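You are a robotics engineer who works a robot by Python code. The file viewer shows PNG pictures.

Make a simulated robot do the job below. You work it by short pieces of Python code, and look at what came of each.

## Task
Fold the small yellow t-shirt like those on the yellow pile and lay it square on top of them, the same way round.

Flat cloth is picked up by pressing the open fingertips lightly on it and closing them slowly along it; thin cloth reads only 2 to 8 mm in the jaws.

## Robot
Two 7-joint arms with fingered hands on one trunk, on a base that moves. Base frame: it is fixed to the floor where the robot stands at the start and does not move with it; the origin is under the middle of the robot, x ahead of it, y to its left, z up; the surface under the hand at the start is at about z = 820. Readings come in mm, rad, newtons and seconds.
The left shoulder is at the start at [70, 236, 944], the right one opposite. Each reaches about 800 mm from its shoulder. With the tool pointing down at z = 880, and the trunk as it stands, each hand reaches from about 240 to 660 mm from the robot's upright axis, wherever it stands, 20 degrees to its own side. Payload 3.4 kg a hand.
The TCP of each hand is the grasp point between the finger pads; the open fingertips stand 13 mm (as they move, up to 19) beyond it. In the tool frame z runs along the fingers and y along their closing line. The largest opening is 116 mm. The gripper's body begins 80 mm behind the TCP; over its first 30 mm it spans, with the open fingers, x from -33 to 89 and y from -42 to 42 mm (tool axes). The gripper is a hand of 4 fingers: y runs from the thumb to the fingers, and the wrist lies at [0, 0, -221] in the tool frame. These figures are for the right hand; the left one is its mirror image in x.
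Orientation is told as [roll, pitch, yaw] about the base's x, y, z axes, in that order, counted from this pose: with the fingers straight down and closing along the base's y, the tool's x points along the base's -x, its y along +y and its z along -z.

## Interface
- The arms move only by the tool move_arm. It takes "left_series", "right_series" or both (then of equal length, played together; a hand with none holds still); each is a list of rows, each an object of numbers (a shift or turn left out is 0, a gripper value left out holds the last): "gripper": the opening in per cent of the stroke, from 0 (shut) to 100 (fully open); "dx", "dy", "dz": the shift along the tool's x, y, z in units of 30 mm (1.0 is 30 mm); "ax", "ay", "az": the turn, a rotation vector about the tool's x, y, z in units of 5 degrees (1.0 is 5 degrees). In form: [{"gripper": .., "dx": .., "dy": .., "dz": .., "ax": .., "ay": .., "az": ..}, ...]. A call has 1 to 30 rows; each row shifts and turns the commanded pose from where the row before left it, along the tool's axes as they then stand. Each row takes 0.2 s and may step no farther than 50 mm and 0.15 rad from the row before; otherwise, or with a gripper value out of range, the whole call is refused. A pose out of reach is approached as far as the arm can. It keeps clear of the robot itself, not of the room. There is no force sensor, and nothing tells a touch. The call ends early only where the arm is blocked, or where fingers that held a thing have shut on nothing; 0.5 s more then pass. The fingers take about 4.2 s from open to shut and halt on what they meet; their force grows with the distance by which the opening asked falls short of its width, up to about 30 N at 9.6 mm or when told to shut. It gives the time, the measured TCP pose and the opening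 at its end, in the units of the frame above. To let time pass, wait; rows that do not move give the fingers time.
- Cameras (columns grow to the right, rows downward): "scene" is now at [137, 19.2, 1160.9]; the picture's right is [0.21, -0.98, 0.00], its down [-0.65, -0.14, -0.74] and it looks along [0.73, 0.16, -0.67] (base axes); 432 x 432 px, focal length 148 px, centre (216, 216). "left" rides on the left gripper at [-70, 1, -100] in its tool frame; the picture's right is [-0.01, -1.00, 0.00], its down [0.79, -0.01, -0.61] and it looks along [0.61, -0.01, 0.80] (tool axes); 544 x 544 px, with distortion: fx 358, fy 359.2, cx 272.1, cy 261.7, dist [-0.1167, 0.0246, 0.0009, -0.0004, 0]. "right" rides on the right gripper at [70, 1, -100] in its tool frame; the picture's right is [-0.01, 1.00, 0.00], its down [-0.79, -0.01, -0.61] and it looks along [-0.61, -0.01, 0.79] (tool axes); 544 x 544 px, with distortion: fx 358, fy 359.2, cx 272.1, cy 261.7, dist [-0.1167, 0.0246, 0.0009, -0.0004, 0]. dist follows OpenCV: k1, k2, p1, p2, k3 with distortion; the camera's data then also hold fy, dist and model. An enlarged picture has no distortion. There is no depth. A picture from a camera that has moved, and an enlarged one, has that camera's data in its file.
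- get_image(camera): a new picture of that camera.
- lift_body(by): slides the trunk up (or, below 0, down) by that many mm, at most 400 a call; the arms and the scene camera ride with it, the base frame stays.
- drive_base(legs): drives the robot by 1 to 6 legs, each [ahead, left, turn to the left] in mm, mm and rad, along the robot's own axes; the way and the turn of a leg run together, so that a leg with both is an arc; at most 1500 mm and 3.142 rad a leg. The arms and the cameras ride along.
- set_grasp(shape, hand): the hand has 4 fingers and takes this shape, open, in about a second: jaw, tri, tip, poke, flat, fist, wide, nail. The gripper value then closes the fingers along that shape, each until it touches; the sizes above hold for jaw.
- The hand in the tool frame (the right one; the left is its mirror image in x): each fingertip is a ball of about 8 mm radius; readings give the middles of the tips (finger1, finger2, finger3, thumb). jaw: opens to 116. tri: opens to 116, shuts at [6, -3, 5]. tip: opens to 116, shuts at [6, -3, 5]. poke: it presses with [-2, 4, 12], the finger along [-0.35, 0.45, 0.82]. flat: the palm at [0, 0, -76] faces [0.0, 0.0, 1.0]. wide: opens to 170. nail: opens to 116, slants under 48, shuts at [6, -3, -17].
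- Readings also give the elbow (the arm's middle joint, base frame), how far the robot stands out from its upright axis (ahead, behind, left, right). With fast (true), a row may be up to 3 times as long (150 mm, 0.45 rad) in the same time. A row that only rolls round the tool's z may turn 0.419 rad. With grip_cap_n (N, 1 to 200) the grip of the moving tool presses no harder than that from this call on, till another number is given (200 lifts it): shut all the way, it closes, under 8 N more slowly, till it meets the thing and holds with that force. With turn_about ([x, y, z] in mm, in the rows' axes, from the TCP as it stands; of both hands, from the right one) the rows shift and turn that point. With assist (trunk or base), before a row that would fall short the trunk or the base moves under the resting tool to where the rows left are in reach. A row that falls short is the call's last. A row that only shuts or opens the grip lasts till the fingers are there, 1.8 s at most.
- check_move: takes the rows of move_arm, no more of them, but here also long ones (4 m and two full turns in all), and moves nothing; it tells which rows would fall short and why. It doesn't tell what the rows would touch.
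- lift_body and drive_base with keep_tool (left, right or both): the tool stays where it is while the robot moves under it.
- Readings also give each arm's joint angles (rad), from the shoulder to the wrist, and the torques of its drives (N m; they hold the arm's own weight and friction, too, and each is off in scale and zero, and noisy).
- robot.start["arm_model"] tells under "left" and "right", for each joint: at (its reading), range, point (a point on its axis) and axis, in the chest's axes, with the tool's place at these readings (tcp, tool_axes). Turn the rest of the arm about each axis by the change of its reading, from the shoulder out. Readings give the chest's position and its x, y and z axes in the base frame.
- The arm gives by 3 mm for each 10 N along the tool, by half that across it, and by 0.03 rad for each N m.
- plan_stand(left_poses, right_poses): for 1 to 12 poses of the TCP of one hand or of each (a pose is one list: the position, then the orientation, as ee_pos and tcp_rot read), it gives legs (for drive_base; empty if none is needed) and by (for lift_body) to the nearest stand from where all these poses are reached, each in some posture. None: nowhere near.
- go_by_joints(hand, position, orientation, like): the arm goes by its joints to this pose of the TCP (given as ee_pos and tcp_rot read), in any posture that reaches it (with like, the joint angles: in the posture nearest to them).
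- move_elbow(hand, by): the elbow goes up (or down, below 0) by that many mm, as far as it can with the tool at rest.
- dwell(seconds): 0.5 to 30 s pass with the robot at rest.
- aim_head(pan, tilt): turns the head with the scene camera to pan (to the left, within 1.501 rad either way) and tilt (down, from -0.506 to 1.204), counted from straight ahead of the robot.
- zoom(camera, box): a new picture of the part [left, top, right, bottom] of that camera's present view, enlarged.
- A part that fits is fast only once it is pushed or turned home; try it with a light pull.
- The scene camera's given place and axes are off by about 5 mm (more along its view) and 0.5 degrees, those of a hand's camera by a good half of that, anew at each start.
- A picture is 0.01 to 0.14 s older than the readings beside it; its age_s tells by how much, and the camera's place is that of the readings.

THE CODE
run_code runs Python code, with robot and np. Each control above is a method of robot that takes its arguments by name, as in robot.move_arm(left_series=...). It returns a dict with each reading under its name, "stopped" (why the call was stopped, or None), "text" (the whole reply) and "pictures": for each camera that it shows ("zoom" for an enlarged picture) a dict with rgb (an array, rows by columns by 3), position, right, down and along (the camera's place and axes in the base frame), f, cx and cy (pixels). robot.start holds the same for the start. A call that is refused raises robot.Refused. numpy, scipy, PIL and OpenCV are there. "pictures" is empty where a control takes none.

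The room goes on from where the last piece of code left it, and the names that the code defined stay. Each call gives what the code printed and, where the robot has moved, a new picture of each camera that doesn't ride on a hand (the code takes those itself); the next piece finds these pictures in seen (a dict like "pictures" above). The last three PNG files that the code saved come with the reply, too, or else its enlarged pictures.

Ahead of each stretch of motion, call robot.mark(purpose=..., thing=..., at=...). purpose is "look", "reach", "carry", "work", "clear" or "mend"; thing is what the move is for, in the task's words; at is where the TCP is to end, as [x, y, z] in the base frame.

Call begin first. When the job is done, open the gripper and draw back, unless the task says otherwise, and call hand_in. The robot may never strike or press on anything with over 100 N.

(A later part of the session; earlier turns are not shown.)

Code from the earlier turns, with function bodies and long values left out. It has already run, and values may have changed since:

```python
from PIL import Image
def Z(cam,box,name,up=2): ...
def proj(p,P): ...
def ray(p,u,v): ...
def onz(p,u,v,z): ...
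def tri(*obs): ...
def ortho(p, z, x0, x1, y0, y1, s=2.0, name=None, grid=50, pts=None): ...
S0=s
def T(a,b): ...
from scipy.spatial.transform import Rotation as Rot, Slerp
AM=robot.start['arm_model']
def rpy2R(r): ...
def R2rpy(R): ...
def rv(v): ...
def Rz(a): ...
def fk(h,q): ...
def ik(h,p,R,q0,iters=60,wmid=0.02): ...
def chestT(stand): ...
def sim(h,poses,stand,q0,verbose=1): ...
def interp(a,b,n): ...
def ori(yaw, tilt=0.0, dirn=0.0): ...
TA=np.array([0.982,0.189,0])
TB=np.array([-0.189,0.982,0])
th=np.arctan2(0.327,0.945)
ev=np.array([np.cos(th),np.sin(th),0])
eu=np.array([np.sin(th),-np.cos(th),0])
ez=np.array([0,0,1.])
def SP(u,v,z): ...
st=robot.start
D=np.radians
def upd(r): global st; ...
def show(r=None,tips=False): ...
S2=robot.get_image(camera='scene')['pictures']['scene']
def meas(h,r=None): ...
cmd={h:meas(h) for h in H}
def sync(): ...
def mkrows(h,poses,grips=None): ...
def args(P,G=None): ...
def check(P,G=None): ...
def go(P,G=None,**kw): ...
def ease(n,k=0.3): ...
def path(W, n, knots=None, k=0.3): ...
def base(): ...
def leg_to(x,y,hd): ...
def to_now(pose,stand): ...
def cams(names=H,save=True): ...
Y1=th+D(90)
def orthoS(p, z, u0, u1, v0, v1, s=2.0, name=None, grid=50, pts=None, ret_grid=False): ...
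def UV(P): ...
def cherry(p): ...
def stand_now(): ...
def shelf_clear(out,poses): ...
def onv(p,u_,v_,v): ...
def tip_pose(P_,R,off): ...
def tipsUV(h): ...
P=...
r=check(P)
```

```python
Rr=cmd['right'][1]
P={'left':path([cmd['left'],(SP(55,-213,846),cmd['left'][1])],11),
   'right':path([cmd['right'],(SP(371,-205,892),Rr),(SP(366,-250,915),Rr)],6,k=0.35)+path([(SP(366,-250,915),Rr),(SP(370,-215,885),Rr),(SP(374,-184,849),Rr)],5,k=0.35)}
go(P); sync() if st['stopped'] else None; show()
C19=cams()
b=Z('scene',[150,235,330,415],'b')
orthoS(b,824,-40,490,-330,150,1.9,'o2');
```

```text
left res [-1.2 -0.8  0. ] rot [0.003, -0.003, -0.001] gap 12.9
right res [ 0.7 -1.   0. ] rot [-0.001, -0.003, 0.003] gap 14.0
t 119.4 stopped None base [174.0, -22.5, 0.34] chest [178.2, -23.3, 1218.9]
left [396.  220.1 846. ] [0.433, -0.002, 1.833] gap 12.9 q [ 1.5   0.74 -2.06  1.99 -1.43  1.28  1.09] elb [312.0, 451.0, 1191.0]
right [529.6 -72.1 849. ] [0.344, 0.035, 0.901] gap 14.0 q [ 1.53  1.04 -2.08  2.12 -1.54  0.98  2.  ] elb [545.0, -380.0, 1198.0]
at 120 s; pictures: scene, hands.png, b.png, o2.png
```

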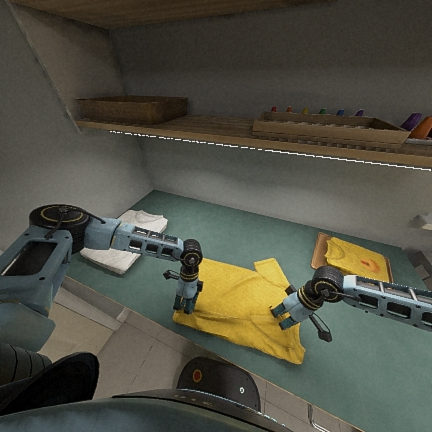

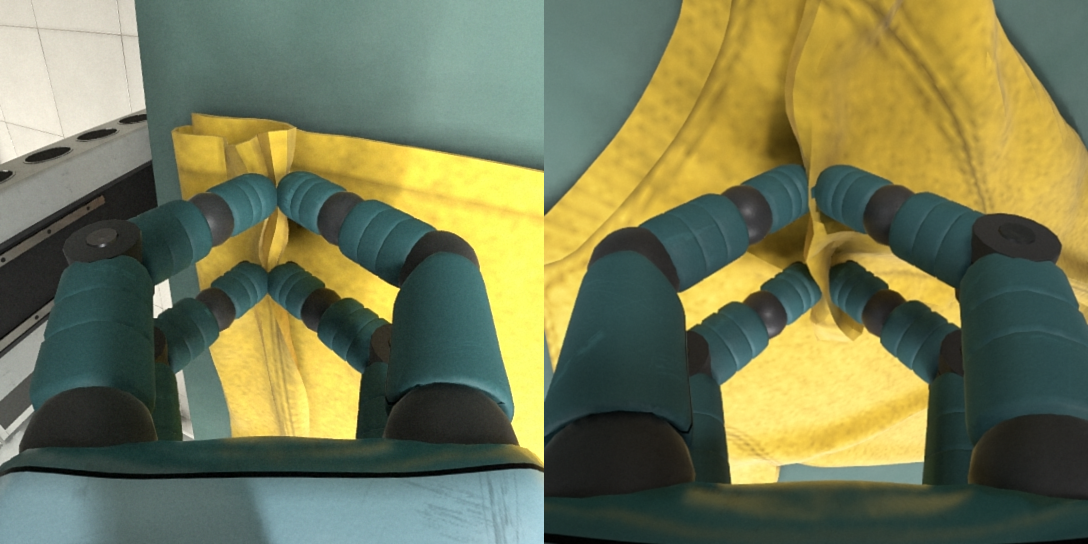

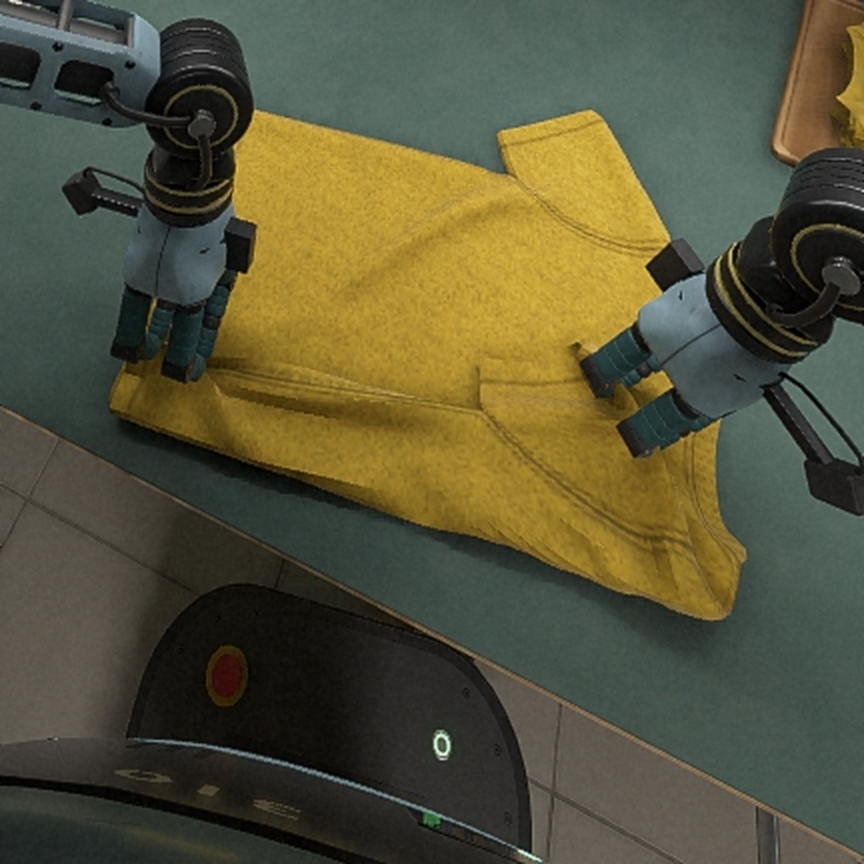

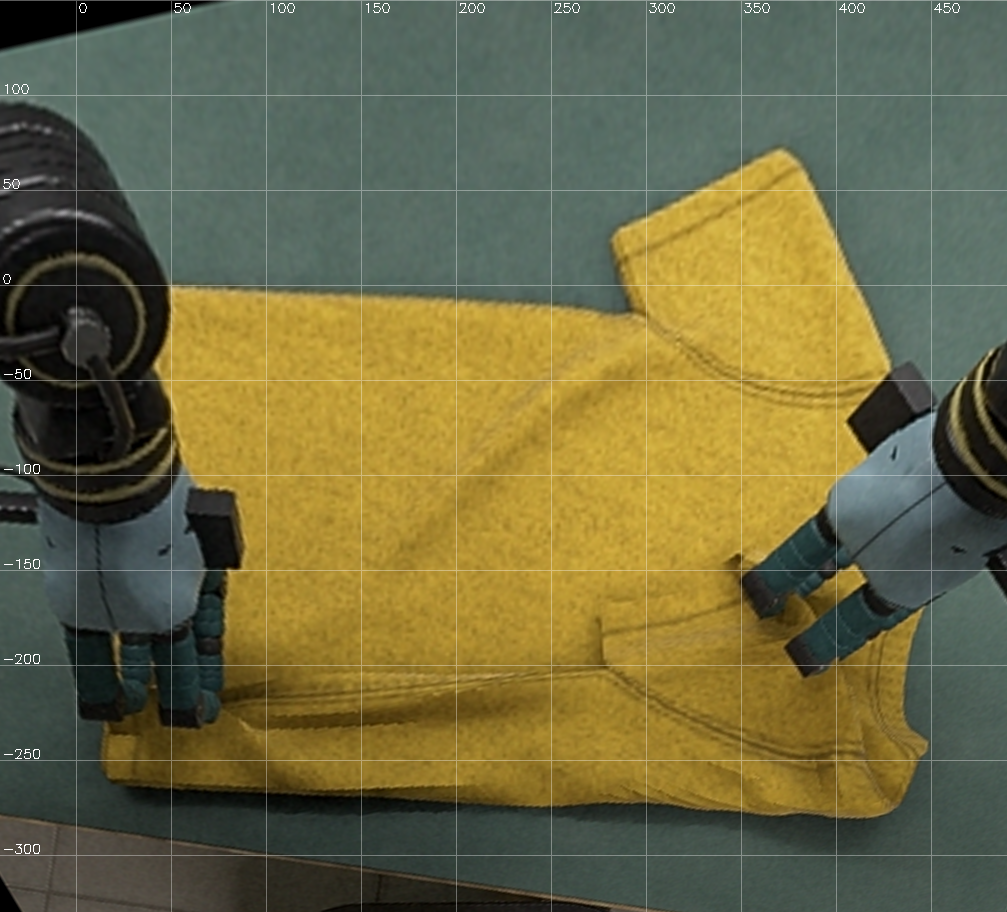

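```python
robot.mark(purpose='reach',thing='small yellow t-shirt',at=SP(335,38,850).round(0).tolist())
nr=0.82*eu+0.57*ev
P={};G={}
for h,d in (('left',ev),('right',nr)):
    p,R=cmd[h]
    P[h]=[(p+d*9*t+ez*3*t,R) for t in np.arange(1,6)/5]; G[h]=list(np.linspace(14,36,5))
Rl=ori(Y1-D(3)); Rc=ori(Y1+D(27))
P['left']+=path([P['left'][-1],(SP(58,-170,885),ori(Y1-D(4),-D(18),th)),(SP(64,-17,868),Rl)],17,k=0.2)
P['right']+=path([P['right'][-1],(SP(378,-150,890),ori(Y1-D(42),-D(15),th-D(45))),(SP(337,34,868),Rc)],17,knots=[0,1,4.2],k=0.2)
G['left']+=[36]*17; G['right']+=[36,38]+[40]*15
r=check(P,G)
if r['text'].startswith('every row'):
    go(P,G); show()
    C20=cams()
    b=Z('scene',[150,215,330,395],'b')
    im1=orthoS(C20['left'],823,-10,140,-100,50,3.6,ret_grid=True,grid=20,pts=tipsUV('left')); im2=orthoS(C20['right'],823,260,410,-50,100,3.6,ret_grid=True,grid=20,pts=tipsUV('right'))
    Image.fromarray(np.hstack([im1,im2])).save('o1.png')
    orthoS(b,824,-40,490,-330,150,1.9,'o2');
```

```text
check: every row is in reach
left fingertips at the last pose, as now bent (base frame): [[573.0, 292.0, 867.0], [582.0, 255.0, 866.0], [595.0, 259.0, 866.0], [588.0, 297.0, 866.0]]
right fingertips at the last pose, as now bent (base frame): [[734.0, 18.0, 870.0], [705.0, 42.0, 867.0], [716.0, 54.0, 869.0], [744.0, 29.0, 868.0]]
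left res [-1.  -0.3  0. ] rot [-0.002, -0.001, 0.002] gap 34.6
right res [ 0.8 -0.1  1.3] rot [-0.0, -0.0, -0.001] gap 38.8
t 124.5 stopped None base [174.0, -22.5, 0.34] chest [179.0, -22.4, 1219.3]
left [584.4 276.2 868. ] [0.0, 0.002, 1.854] gap 34.6 q [ 1.57  0.6  -1.97  1.61 -1.59  1.17  0.96] elb [344.0, 428.0, 1207.9]
right [723.6  35.  869.3] [0.0, 0.0, 2.374] gap 38.8 q [ 1.53  0.43 -1.92  1.31 -1.51  1.2   0.41] elb [594.0, -222.0, 1199.0]
at 125 s; pictures: scene, b.png, o1.png, o2.png
```

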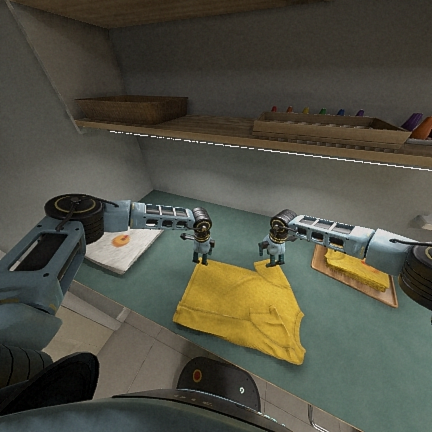

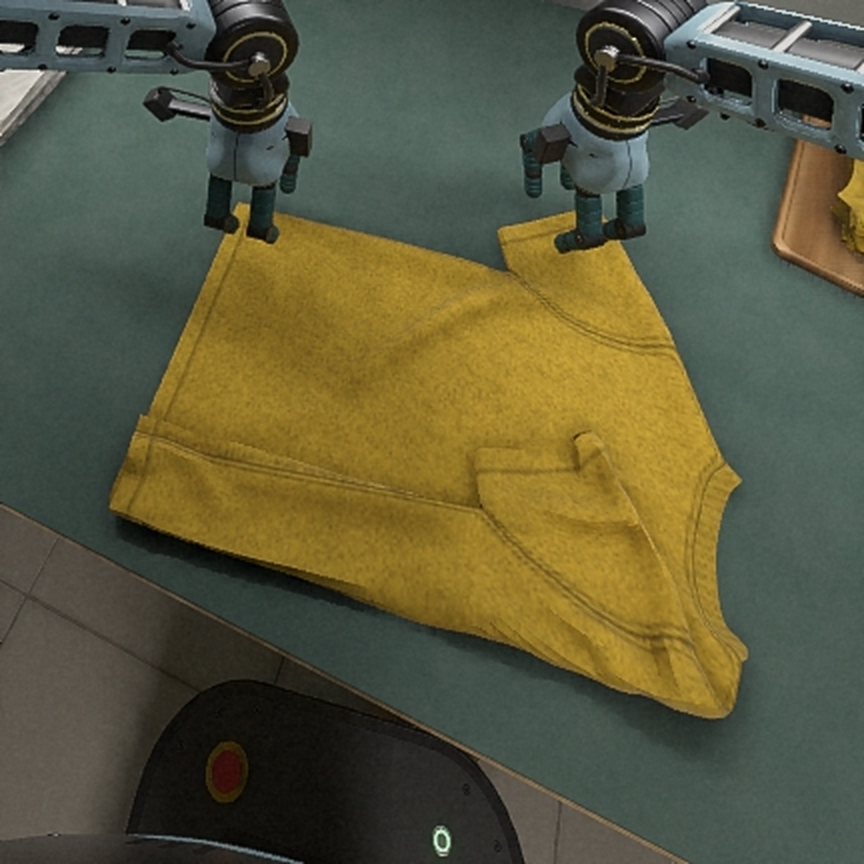

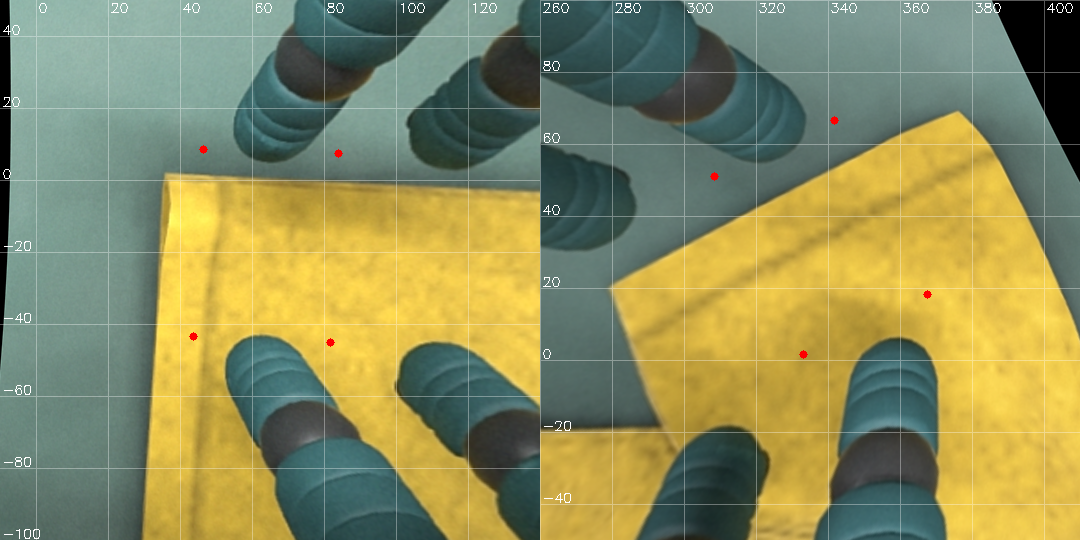

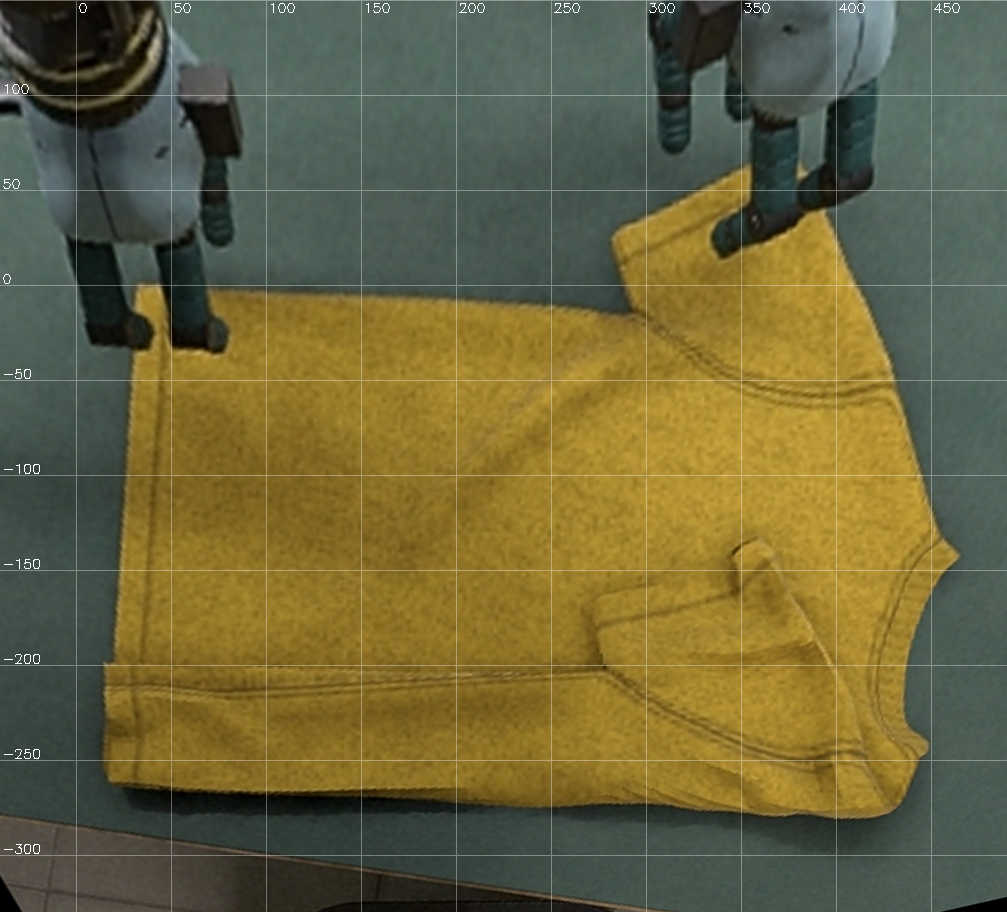

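```python
def sweep(starts,Rs,gaps,frac=0.85,n=8,zdrop=0.8,nd=5):
    P={};G={}
    for h in starts:
        p0=starts[h];R=Rs[h];g=gaps[h]; d=R[:,1]*frac[h] if isinstance(frac,dict) else R[:,1]*frac
        d=d*np.array([1,1,0])
        P[h]=path([cmd[h],(p0,R)],nd,k=0.45); G[h]=[g]*nd
        for i in range(1,n+1):
            t=i/n; P[h].append((p0+d*g/2*t-ez*zdrop*t**3,R)); G[h].append(g*(1-t))
        P[h]+=[P[h][-1]]*2; G[h]+=[0,0]
    return P,G
P,G=sweep({'left':SP(67,-13,832),'right':SP(338,34,831.5)},{'left':Rl,'right':Rc},{'left':36,'right':40})
robot.mark(purpose='work',thing='small yellow t-shirt',at=P['right'][-1][0].round(0).tolist())
go(P,G); show(tips=True)
a=Z('left',[150,70,410,330],'a')
b=Z('right',[130,70,430,370],'b')
```

```text
left res [-0.  -0.1  1. ] rot [-0.001, -0.002, 0.002] gap 14.7
right res [2.2 0.2 2.4] rot [0.001, -0.004, -0.001] gap 15.0
t 127.7 stopped None base [174.1, -22.4, 0.34] chest [179.1, -22.3, 1218.4]
left [575.4 270.6 832.2] [-0.002, 0.002, 1.854] gap 14.7 q [ 1.53  0.58 -2.02  1.6  -1.63  1.09  0.99] elb [349.0, 423.0, 1195.0]
   tips [[-19.4, 6.9, -0.4], [19.1, 8.0, 0.7], [19.3, -6.6, 1.3], [-18.8, -8.8, 2.0]] tq [10.34, 0.11, 3.8, 0.99, 0.31, 0.39, 0.03]
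right [713.6  22.2 833.1] [-0.003, 0.002, 2.374] gap 15.0 q [ 1.48  0.46 -1.95  1.35 -1.57  1.13  0.44] elb [593.0, -231.0, 1183.0]
   tips [[18.8, 5.6, 0.2], [-19.4, 7.2, 0.8], [-19.0, -6.9, 0.9], [17.6, -8.1, 1.9]] tq [17.24, -0.6, 2.0, -0.04, 0.25, 0.56, 0.14]
at 128 s; pictures: scene, a.png, b.png
```

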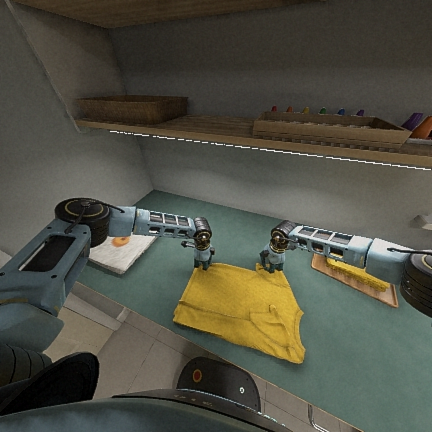

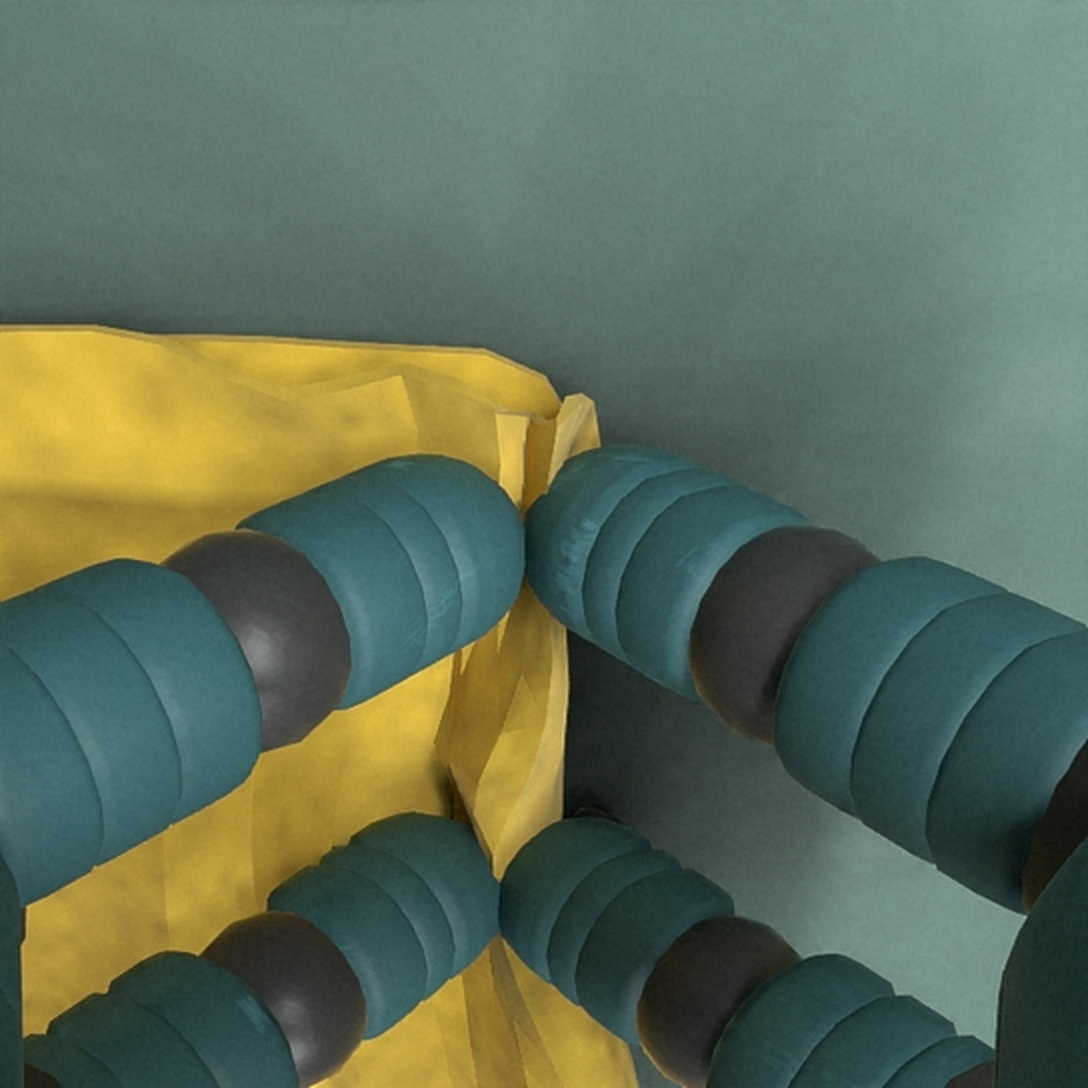

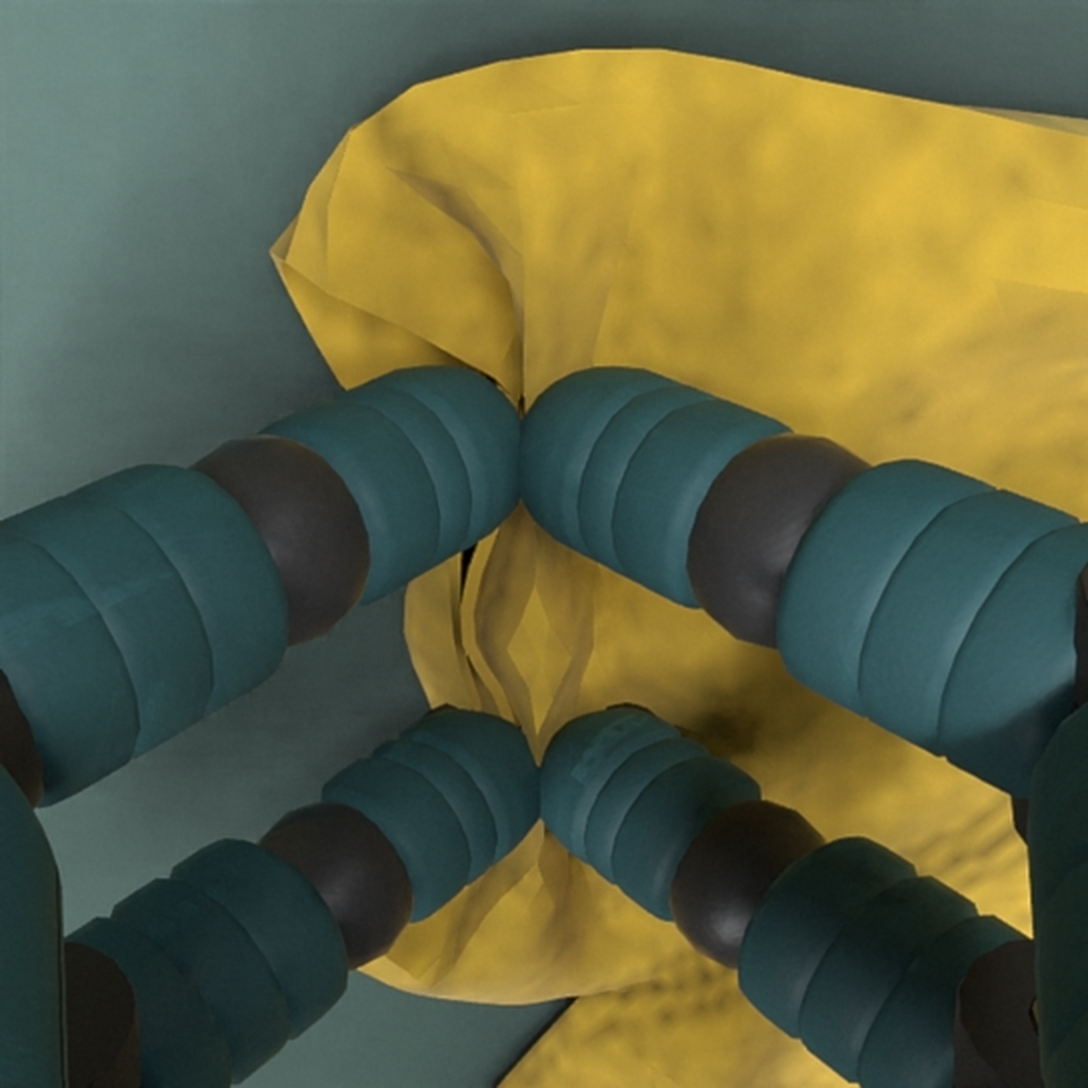

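```python
def arc(h,p1,hgt,R1,n=16,k=0.25):
    p0,R0_=cmd[h]; sl=Slerp([0,1],Rot.from_matrix([R0_,R1])); out=[]
    for s_ in ease(n,k):
        a=np.pi*(0.12+0.76*s_); c0=np.cos(np.pi*0.12); w=(c0-np.cos(a))/(2*c0); e=(np.sin(a)-np.sin(np.pi*0.12))/(1-np.sin(np.pi*0.12))
        out.append((p0+(p1-p0)*w+ez*hgt*e,sl(min(s_,1.)).as_matrix()))
    return out
Rl2=ori(Y1-D(5),D(22),th-D(5)); Rr2=ori(Y1-D(35),D(16),th-D(35))
P={'left':arc('left',SP(59,-122,847),34,Rl2),'right':arc('right',SP(331,-196,853),82,Rr2)}
robot.mark(purpose='work',thing='small yellow t-shirt',at=P['right'][-1][0].round(0).tolist())
r=check(P)
if r['text'].startswith('every row'):
    go(P); sync() if st['stopped'] else None; show()
    C21=cams()
    b=Z('scene',[150,215,330,395],'b')
    orthoS(b,825,-40,490,-330,50,1.9,'o2');
```

```text
check: every row is in reach
left fingertips at the last pose, as now bent (base frame): [[474.0, 263.0, 844.0], [481.0, 226.0, 843.0], [495.0, 229.0, 848.0], [488.0, 267.0, 848.0]]
right fingertips at the last pose, as now bent (base frame): [[495.0, -51.0, 852.0], [504.0, -14.0, 851.0], [517.0, -18.0, 855.0], [509.0, -54.0, 854.0]]
left res [-1.2  0.1  0. ] rot [-0.001, -0.002, 0.003] gap 13.6
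right res [1.  0.3 0.7] rot [0.001, -0.002, -0.0] gap 12.9
t 131.4 stopped None base [174.0, -22.5, 0.34] chest [177.8, -22.6, 1219.2]
left [483.3 246.9 847. ] [-0.386, 0.002, 1.82] gap 13.6 q [ 1.55  0.85 -2.2   2.3  -2.48  1.11  1.67] elb [285.0, 467.0, 1199.0]
right [504.5 -34.1 853.7] [-0.281, -0.002, 1.293] gap 12.9 q [ 1.52  0.54 -2.13  2.33 -2.2   1.42  2.56] elb [592.0, -253.0, 1193.0]
at 131 s; pictures: scene, hands.png, b.png, o2.png
```

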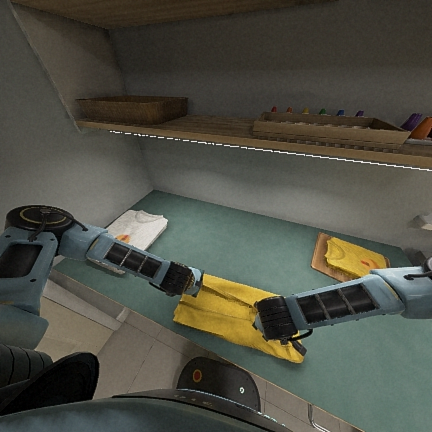

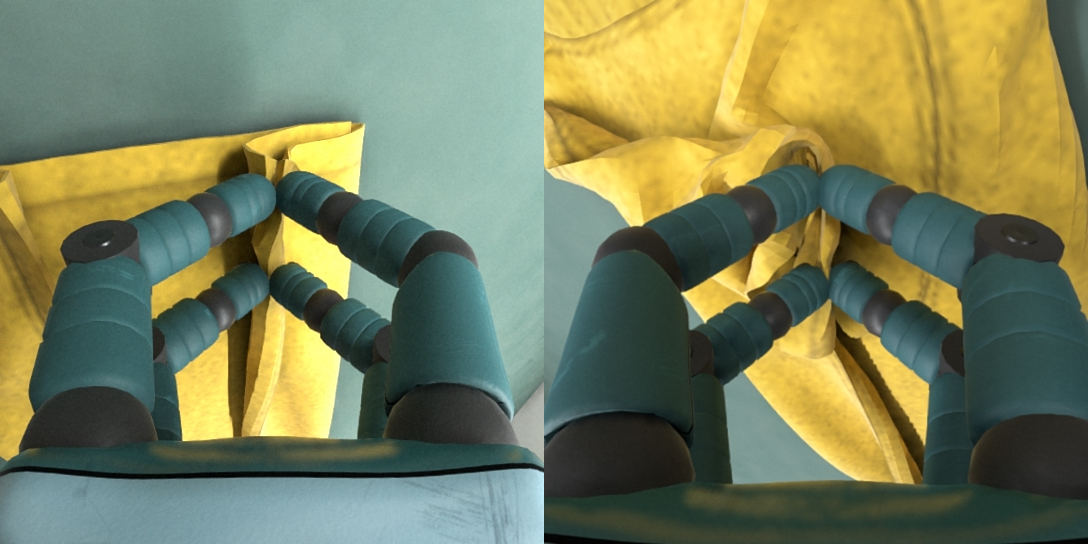

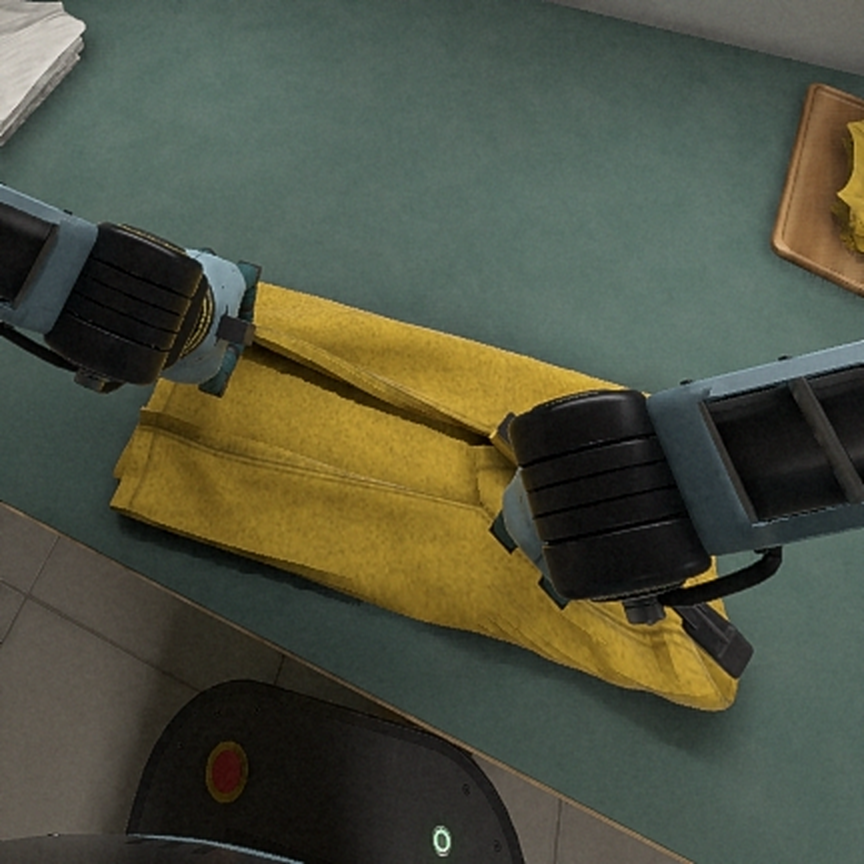

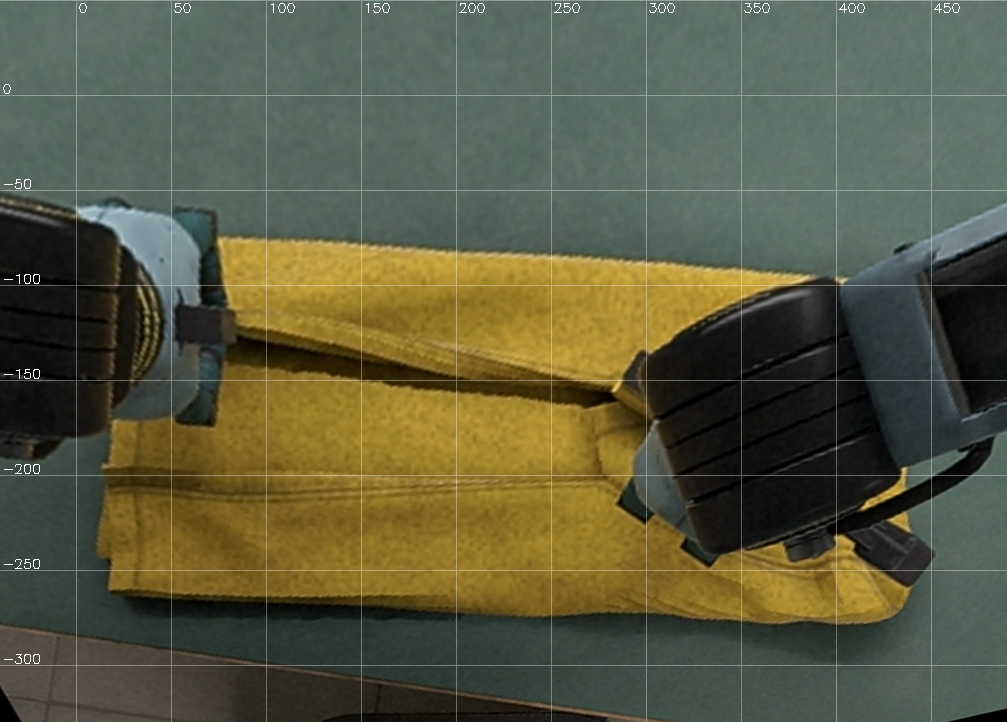

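```python
O2=SP(24,-168,0); th2=th-D(3.5)
ev2=np.array([np.cos(th2),np.sin(th2),0]); eu2=np.array([np.sin(th2),-np.cos(th2),0])
def S2P(u,v,z): return O2+u*eu2+v*ev2+z*ez
def UV2(P): d=np.asarray(P)-O2; return np.array([d@eu2,d@ev2,d[2]])
def segd(a,b,c,d):
    t=np.linspace(0,1,12)[:,None]; A=a+(b-a)*t; B=c+(d-c)*t
    return np.linalg.norm(A[:,None]-B[None],axis=-1).min()
def caps(h,o,pose):
    p,R=pose; pts=o[3]; sx=1 if h=='right' else -1
    return [(pts[1],pts[3],55),(pts[3],pts[5],42),(pts[5],pts[5],58),(pts[5],p-R[:,2]*90,48),(p-R[:,2]*60,p-R[:,2]*10,35),(p+R@[sx*75,0,-105],p+R@[sx*40,0,-130],22)]
def pair_clear(oL,pL,oR,pR):
    return min(segd(a,b,c,d)-r-s_ for a,b,r in caps('left',oL,pL) for c,d,s_ in caps('right',oR,pR))
def margin(h,q):
    lo,hi=np.array(AM[h]['range']).T; m=np.minimum(q-lo,hi-q); m[3]=min(hi[3]-q[3],q[3]-0.3); return m.min()
def evalstand(stand,PL,PR,qL,qR,verbose=0):
    oL=sim('left',PL,stand,qL,verbose); oR=sim('right',PR,stand,qR,verbose)
    e=max(o[1]+300*o[2] for o in oL+oR)
    m=min([margin('left',o[0]) for o in oL]+[margin('right',o[0]) for o in oR])
    cl=min(pair_clear(a,p,b,q) for a,p,b,q in zip(oL,PL,oR,PR))
    return round(e),round(m,2),round(cl),min(shelf_clear(oL,PL),shelf_clear(oR,PR))
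def op3poses(v,tilt=20):
    dl=th2+D(90)
    return [(S2P(25,v,832),ori(th2)),(S2P(90,v,930),ori(th2)),(S2P(225,v,985),ori(th2,D(tilt*.3),dl)),(S2P(350,v,930),ori(th2,D(tilt*.7),dl)),(S2P(410,v,852),ori(th2,D(tilt),dl))]
PL=op3poses(62);PR=op3poses(-62)
qL=np.array([1.5,.5,-2,1.6,-1.6,1.1,-0.3]);qR=np.array([1.5,0,-2,1.6,-1.6,1.3,2.6])
import time; t0=time.time(); res=[]
for dh in (-10,-20,-30):
    for u in (60,120,180,240):
        for v in (-330,-370,-410):
            c=S2P(u,v,0); stand=(c[0],c[1],th2+D(dh),1219)
            res.append((evalstand(stand,PL,PR,qL,qR),dh,u,v))
for x in sorted(res,key=lambda x:(x[0][0],-x[0][1]))[:12]: print(x)
print(time.time()-t0, UV2(np.r_[base()[:2],0]))
```

```text
((47, np.float64(0.03), 5, 110), -30, 120, -330)
((64, np.float64(0.03), 4, 141), -20, 180, -330)
((74, np.float64(0.03), -11, 156), -10, 240, -330)
((75, np.float64(0.03), 2, 148), -30, 120, -370)
((81, np.float64(0.03), -3, 156), -10, 240, -370)
((86, np.float64(0.03), 5, 138), -20, 120, -330)
((86, np.float64(0.03), 8, 114), -30, 60, -330)
((87, np.float64(0.03), 8, 117), -30, 180, -330)
((89, np.float64(0.03), -6, 156), -10, 180, -330)
((94, np.float64(0.03), 8, 156), -20, 120, -370)
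((97, np.float64(0.03), 8, 152), -30, 60, -370)
((98, np.float64(0.03), 4, 156), -10, 180, -370)
4.797954559326172 [ 208.14 -323.41    0.  ]
at 131 s; pictures: none, as the robot has not moved
```

```python
def AB(P): return np.array([P@TA,P@TB,P[2]]).round(0)
for n,uv in dict(rleg=(322,319),rleg2=(318,311),lleg=(105,311),lleg2=(100,314),nleg=(358,366),nleg2=(353,354),rback=(309,286)).items(): print(n,AB(onz(S0,*uv,0)))
print('handle',[AB(tri((S0,*a_),(S2,*b_))[0]) for a_,b_ in (((319,287),(290,316)),((369,287),(325,317)))])
print('table right corner',AB(onz(S2,407,305,820)),AB(onz(S2,327,197,820)))
print('beam',[AB(onz(S0,200,281,z)) for z in (100,200,300,600,700)])
Image.fromarray(S2['rgb'][280:432,200:432]).resize((1160,760),Image.LANCZOS).save('a.png')
Image.fromarray(S0['rgb'][250:400,200:432]).resize((1160,750),Image.LANCZOS).save('b.png')
zp=Z('scene',[305,225,405,325],'zp')
ortho(zp,862,780,1100,-480,-110,2.6,'o2');
```

```text
rleg [ 431. -701.    0.]
rleg2 [ 477. -697.    0.]
lleg [440. 760.   0.]
lleg2 [421. 784.   0.]
nleg [ 214. -788.    0.]
nleg2 [ 263. -793.    0.]
rback [ 645. -709.    0.]
handle [array([ 331., -309.,  710.]), array([ 328., -446.,  722.])]
table right corner [ 346. -711.  820.] [1049. -787.  820.]
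beam [array([617., 120., 100.]), array([572., 108., 200.]), array([527.,  96., 300.]), array([391.,  60., 600.]), array([346.,  48., 700.])]
at 131 s; pictures: b.png, zp.png, o2.png
```

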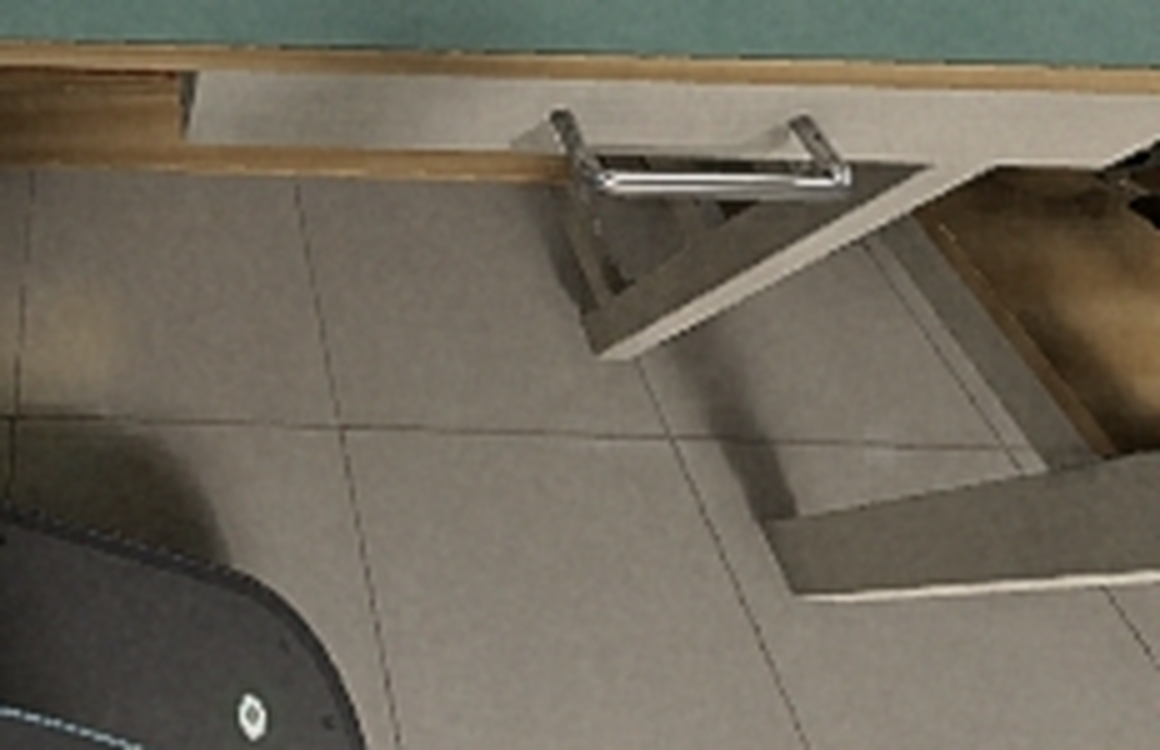

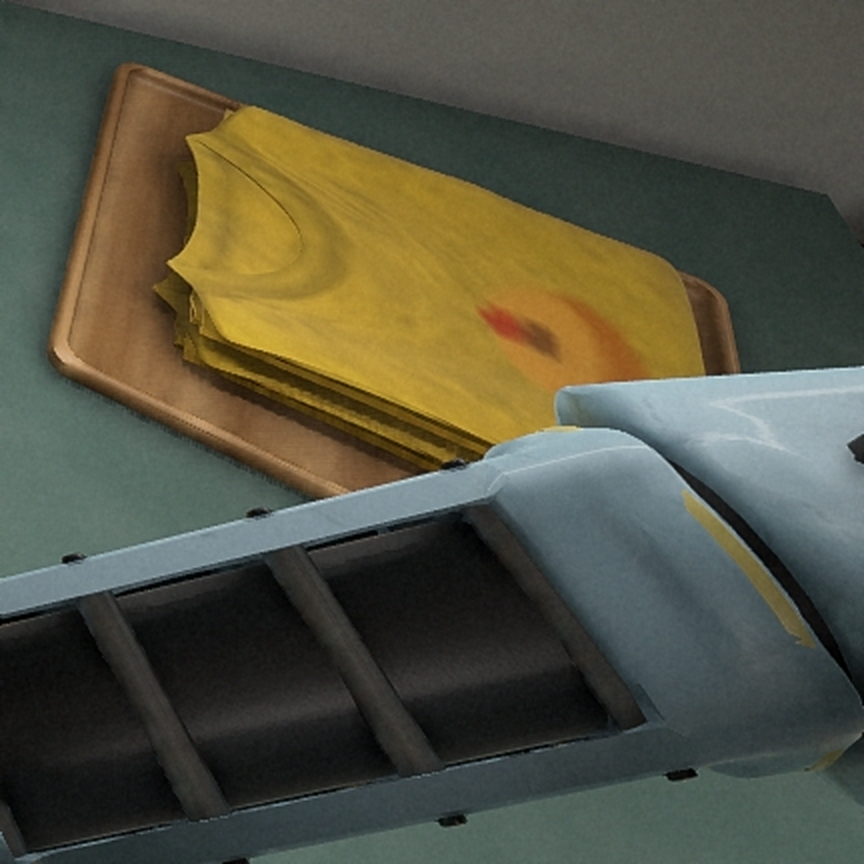

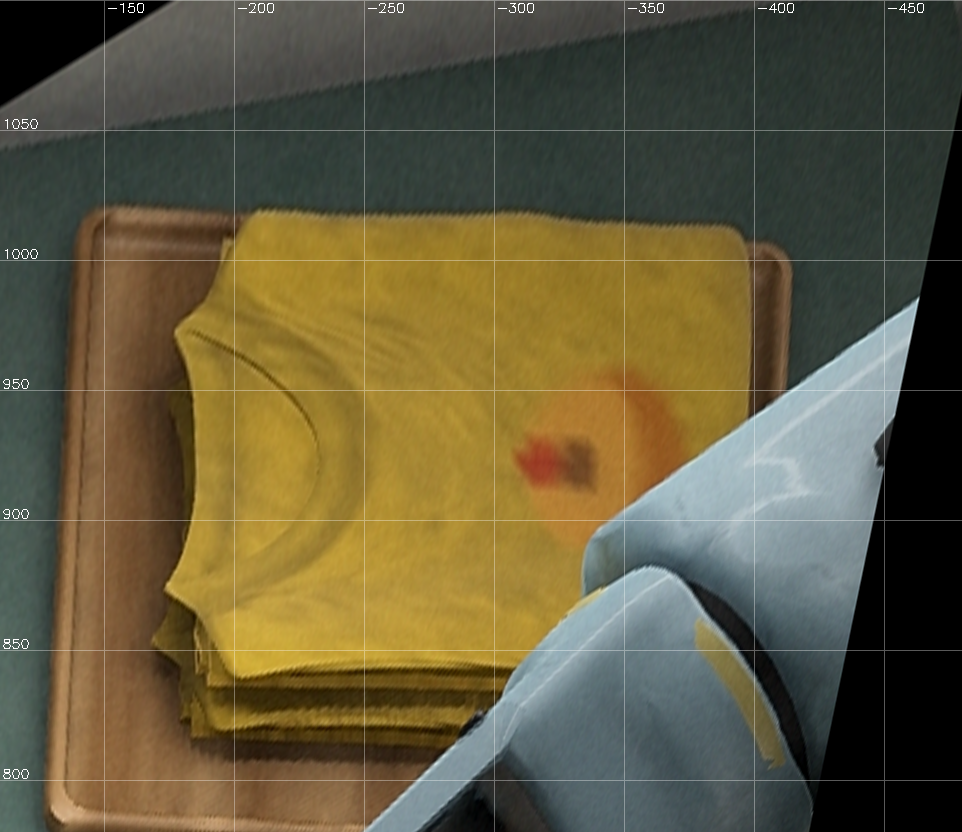

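```python
def op4poses(xv,yaw,T):
    return [(np.array([926+xv,y,z]),ori(yaw,D(t),D(90))) for (y,z),t in zip(((-160,1085),(-280,975),(-392,885)),T)]
def standAB(a,b,hd,z): c=a*TA+b*TB; return (c[0],c[1],0.19+D(hd),z)
for name,yaw,sg,Ts in (('A',0,1,((-55,-25,10),(-55,-20,20),(55,30,10))),('B',np.pi,-1,((55,35,20),(55,30,10)))):
  for T in Ts:
    PL=op4poses(sg*60,yaw,T);PR=op4poses(-sg*60,yaw,T); res=[]
    qL=np.array([1.5,.3,-2,1.2,-1.6,1.1,-0.5 if name=='A' else 2.4]);qR=np.array([1.5,.3,-2,1.2,-1.6,1.1,2.0 if name=='A' else -0.8])
    for hd,a,b in ((10,325,-420),(0,345,-430),(-11,320,-420),(-20,300,-410),(-30,280,-400),(-40,262,-400)):
        for z in (1140,1219):
            res.append((evalstand(standAB(a,b,hd,z),PL,PR,qL,qR),hd,z))
    print(name,T,[x for x in sorted(res,key=lambda x:(x[0][0],-x[0][1]))[:3]])
```

```text
A (-55, -25, 10) [((191, np.float64(0.03), -43, -22), 0, 1219), ((204, np.float64(0.03), -44, 0), 0, 1140), ((259, np.float64(-0.24), -22, 6), -11, 1219)]
A (-55, -20, 20) [((191, np.float64(0.03), -41, -22), 0, 1219), ((204, np.float64(0.03), -42, 0), 0, 1140), ((259, np.float64(0.03), -32, 6), -11, 1219)]
A (55, 30, 10) [((10, np.float64(0.03), -36, -5), -20, 1140), ((19, np.float64(-0.13), -36, -28), -20, 1219), ((26, np.float64(0.03), -25, -37), -30, 1219)]
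B (55, 35, 20) [((0, np.float64(0.15), -31, -25), -11, 1219), ((0, np.float64(0.1), -35, -9), -11, 1140), ((18, np.float64(0.03), -3, -3), 0, 1140)]
B (55, 30, 10) [((0, np.float64(0.16), -31, -25), -11, 1219), ((0, np.float64(0.1), -5, -3), 0, 1140), ((0, np.float64(0.1), -35, -9), -11, 1140)]
at 131 s; pictures: none, as the robot has not moved
```

```python
Y3=th2+np.pi; dl=th2+D(90)
qL=np.array([1.5,.5,-2,2.0,-1.8,1.1,2.6]);qR=np.array([1.5,0,-2,1.2,-1.4,1.2,-0.3])
def ps(v,L): return [(S2P(u,v,z),ori(Y3,D(t),dl)) for u,z,t in L]
res=[]
for dh in (3.5,15,25):
    for u in (110,150,208):
        for v in (-323,-365):
            c=S2P(u,v,0); stand=(c[0],c[1],th2+D(dh),1219)
            res.append((evalstand(stand,ps(-62,((15,832,0),(60,930,-5),(130,970,-8))),ps(62,((15,832,0),(60,930,5),(130,970,8))),qL,qR),dh,u,v))
for x in sorted(res,key=lambda x:(x[0][0],-x[0][1]))[:10]: print(x)
print('end'); res=[]
for dh in (3.5,15,25):
    for u in (280,330,380):
        for v in (-323,-365):
            c=S2P(u,v,0); stand=(c[0],c[1],th2+D(dh),1219)
            res.append((evalstand(stand,ps(-62,((300,970,0),(370,920,8),(410,855,15))),ps(62,((300,970,12),(370,920,20),(410,855,25))),qL,qR),dh,u,v))
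for x in sorted(res,key=lambda x:(x[0][0],-x[0][1]))[:10]: print(x)
print('pile')
for TL,TR in (((-55,-30,5),(60,45,25)),((-55,-25,10),(65,50,30))):
    PL=op4poses(-60,np.pi,TL);PR=op4poses(60,np.pi,TR); res=[]
    for hd,a,b in ((10,325,-420),(0,345,-430),(0,310,-400),(-11,320,-420),(-11,290,-400)):
        for z in (1140,1219):
            res.append((evalstand(standAB(a,b,hd,z),PL,PR,np.array([1.5,.3,-2,1.2,-1.6,1.1,2.4]),np.array([1.5,.3,-2,1.2,-1.6,1.1,-0.8])),hd,a,z))
    for x in sorted(res,key=lambda x:(x[0][0],-x[0][1]))[:6]: print(x)
```

```text
((0, np.float64(0.12), 8, 134), 25, 208, -365)
((0, np.float64(0.04), 8, 140), 25, 150, -365)
((0, np.float64(0.03), 8, 170), 15, 110, -365)
((0, np.float64(0.03), 8, 168), 15, 150, -365)
((0, np.float64(0.03), 8, 120), 15, 208, -323)
((0, np.float64(0.03), 8, 159), 15, 208, -365)
((0, np.float64(0.03), 8, 113), 25, 110, -323)
((0, np.float64(0.03), 8, 150), 25, 110, -365)
((0, np.float64(0.03), 8, 104), 25, 150, -323)
((0, np.float64(0.03), 8, 95), 25, 208, -323)
end
((11, np.float64(0.03), 12, 75), 25, 380, -323)
((12, np.float64(0.03), 12, 140), 15, 380, -365)
((21, np.float64(0.03), 15, 115), 25, 380, -365)
((27, np.float64(0.03), 11, 155), 15, 330, -365)
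((46, np.float64(0.03), 2, 99), 15, 380, -323)
((48, np.float64(0.03), -2, 115), 15, 330, -323)
((51, np.float64(0.03), 2, 158), 3.5, 380, -365)
((52, np.float64(0.03), 11, 98), 25, 330, -323)
((54, np.float64(0.03), -3, 158), 3.5, 330, -365)
((59, np.float64(0.03), -5, 158), 3.5, 280, -365)
pile
((0, np.float64(0.2), 27, 28), -11, 320, 1140)
((0, np.float64(0.19), 27, 15), -11, 320, 1219)
((0, np.float64(0.17), 27, 28), 0, 345, 1140)
((0, np.float64(0.16), 27, 17), 0, 345, 1219)
((8, np.float64(0.03), 28, 28), 0, 310, 1140)
((16, np.float64(-0.24), -14, 16), -11, 290, 1219)
((0, np.float64(0.2), 27, 28), -11, 320, 1140)
((0, np.float64(0.2), 23, 15), -11, 320, 1219)
((0, np.float64(0.1), 27, 28), 0, 345, 1140)
((0, np.float64(0.08), 27, 17), 0, 345, 1219)
((12, np.float64(-0.01), 15, 28), -11, 290, 1140)
((13, np.float64(-0.03), 5, 16), -11, 290, 1219)
at 131 s; pictures: none, as the robot has not moved
```

```python
res=[]
LL=((15,832,0),(70,930,-3),(215,985,0),(355,930,8),(408,855,15)); LR=((15,832,0),(70,930,5),(215,985,12),(355,930,20),(408,855,25))
for dh in (25,35,45,55):
    for u in (240,290,340,390):
        for v in (-300,-340,-380,-420):
            c=S2P(u,v,0); stand=(c[0],c[1],th2+D(dh),1219)
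            res.append((evalstand(stand,ps(-62,LL),ps(62,LR),qL,qR),dh,u,v))
res.sort(key=lambda x:(x[0][0],-x[0][1]))
for x in res[:12]: print(x)
_,dh,u,v=res[0]; c=S2P(u,v,0); stand=(c[0],c[1],th2+D(dh),1219); print(AB(c))
evalstand(stand,ps(-62,LL),ps(62,LR),qL,qR,1)
```

```text
((35, np.float64(0.03), 8, 48), 35, 390, -300)
((36, np.float64(0.03), 6, 82), 35, 390, -340)
((38, np.float64(0.03), 8, 77), 25, 340, -300)
((45, np.float64(0.03), 6, 108), 25, 340, -340)
((63, np.float64(0.03), 6, 77), 25, 390, -300)
((67, np.float64(0.03), 8, 47), 35, 340, -300)
((69, np.float64(0.03), 12, 108), 25, 390, -340)
((72, np.float64(0.03), 8, 60), 45, 390, -340)
((72, np.float64(-0.05), 1, 113), 35, 390, -380)
((76, np.float64(0.03), 8, 28), 45, 390, -300)
((80, np.float64(0.03), 11, 135), 25, 390, -380)
((85, np.float64(0.03), 8, 74), 25, 290, -300)
[ 205. -234.    0.]
l [374. 234. 832.] [ 1.34  0.83 -1.84  1.92 -1.88  1.22  2.13] err 0 0.0 elb [  96.  287. 1166.]
l [389. 181. 930.] [ 1.47  0.83 -1.7   2.13 -1.69  1.4   2.27] err 0 0.0 elb [ 101.  291. 1196.]
l [428.  41. 985.] [ 1.68  0.36 -1.7   2.19 -1.53  1.44  2.78] err 0 0.0 elb [ 226.  266. 1246.]
l [465. -94. 930.] [ 1.06 -0.22 -1.58  1.85 -2.05  1.94  2.97] err 0 0.0 elb [ 325.  136. 1091.]
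l [ 479. -145.  855.] [ 0.71 -0.37 -1.69  1.55 -2.46  1.98  2.83] err 10 0.03 elb [ 309.   59. 1032.]
r [493. 267. 832.] [ 1.23 -0.37 -1.66  0.49 -1.75  1.31 -0.07] err 0 0.0 elb [ 526.  -25. 1136.]
r [508. 214. 930.] [ 1.46  0.12 -1.65  1.37 -1.69  1.38  0.3 ] err 0 0.0 elb [ 653.  -73. 1186.]
r [547.  74. 985.] [ 1.56  0.73 -1.62  2.16 -1.7   1.34  0.48] err 0 0.0 elb [ 743. -213. 1216.]
r [585. -60. 930.] [ 1.57  1.37 -1.95  2.48 -1.9   1.01  0.19] err 21 0.05 elb [ 731. -388. 1209.]
r [ 599. -111.  855.] [ 1.12  1.64 -1.92  2.48 -2.25  0.65  0.05] err 7 0.01 elb [ 691. -454. 1207.]
at 131 s; pictures: none, as the robot has not moved
```

```python
res=[]
for dh in (12,20,28):
  for v in (-340,-365,-390):
    for u1,u2 in ((150,430),(190,430),(190,460),(210,460)):
        c=S2P(u1,v,0); s1=(c[0],c[1],th2+D(dh),1219); c=S2P(u2,v,0); s2=(c[0],c[1],th2+D(dh),1219)
        ua=(226-(u2-u1)/2)
        e1=evalstand(s1,ps(-62,((15,832,0),(45,900,0),(ua,950,0))),ps(62,((15,832,0),(45,900,5),(ua,950,10))),qL,qR)
        e2=evalstand(s2,ps(-62,((ua+u2-u1,950,0),(390,900,10),(408,855,18))),ps(62,((ua+u2-u1,950,10),(390,900,20),(408,855,25))),qL,qR)
        e3=evalstand(s2,ps(-62,((240,832,0),(260,950,-20))),ps(62,((240,832,0),(260,950,20))),qL,qR)
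        res.append((max(e1[0],e2[0],e3[0]),-min(e1[1],e2[1],e3[1]),e1,e2,e3,dh,v,u1,u2))
res.sort(key=lambda x:x[:2])
for x in res[:10]: print([tuple(map(float,e)) for e in x[2:5]],x[5:])
```

```text
[(0.0, 0.21, 8.0, 156.0), (0.0, 0.11, 11.0, 124.0), (0.0, 0.49, 8.0, 137.0)] (28, -390, 190, 460)
[(0.0, 0.22, 8.0, 153.0), (0.0, 0.11, 11.0, 122.0), (0.0, 0.49, 8.0, 137.0)] (28, -390, 210, 460)
[(0.0, 0.09, 8.0, 143.0), (0.0, 0.05, 11.0, 112.0), (0.0, 0.37, 8.0, 117.0)] (28, -365, 150, 430)
[(0.0, 0.12, 8.0, 137.0), (0.0, 0.05, 11.0, 106.0), (0.0, 0.37, 8.0, 117.0)] (28, -365, 190, 430)
[(0.0, 0.14, 8.0, 134.0), (0.0, 0.05, 11.0, 101.0), (0.0, 0.44, 8.0, 116.0)] (28, -365, 190, 460)
[(0.0, 0.16, 8.0, 131.0), (0.0, 0.05, 11.0, 99.0), (0.0, 0.44, 8.0, 116.0)] (28, -365, 210, 460)
[(0.0, 0.11, 8.0, 175.0), (0.0, 0.04, 11.0, 143.0), (0.0, 0.32, 8.0, 164.0)] (20, -390, 190, 460)
[(0.0, 0.13, 8.0, 173.0), (0.0, 0.04, 11.0, 142.0), (0.0, 0.32, 8.0, 164.0)] (20, -390, 210, 460)
[(0.0, 0.03, 8.0, 183.0), (0.0, 0.03, 11.0, 165.0), (0.0, 0.21, 8.0, 175.0)] (12, -390, 150, 430)
[(0.0, 0.03, 8.0, 182.0), (0.0, 0.03, 11.0, 166.0), (0.0, 0.21, 8.0, 175.0)] (12, -390, 190, 430)
at 131 s; pictures: none, as the robot has not moved
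```

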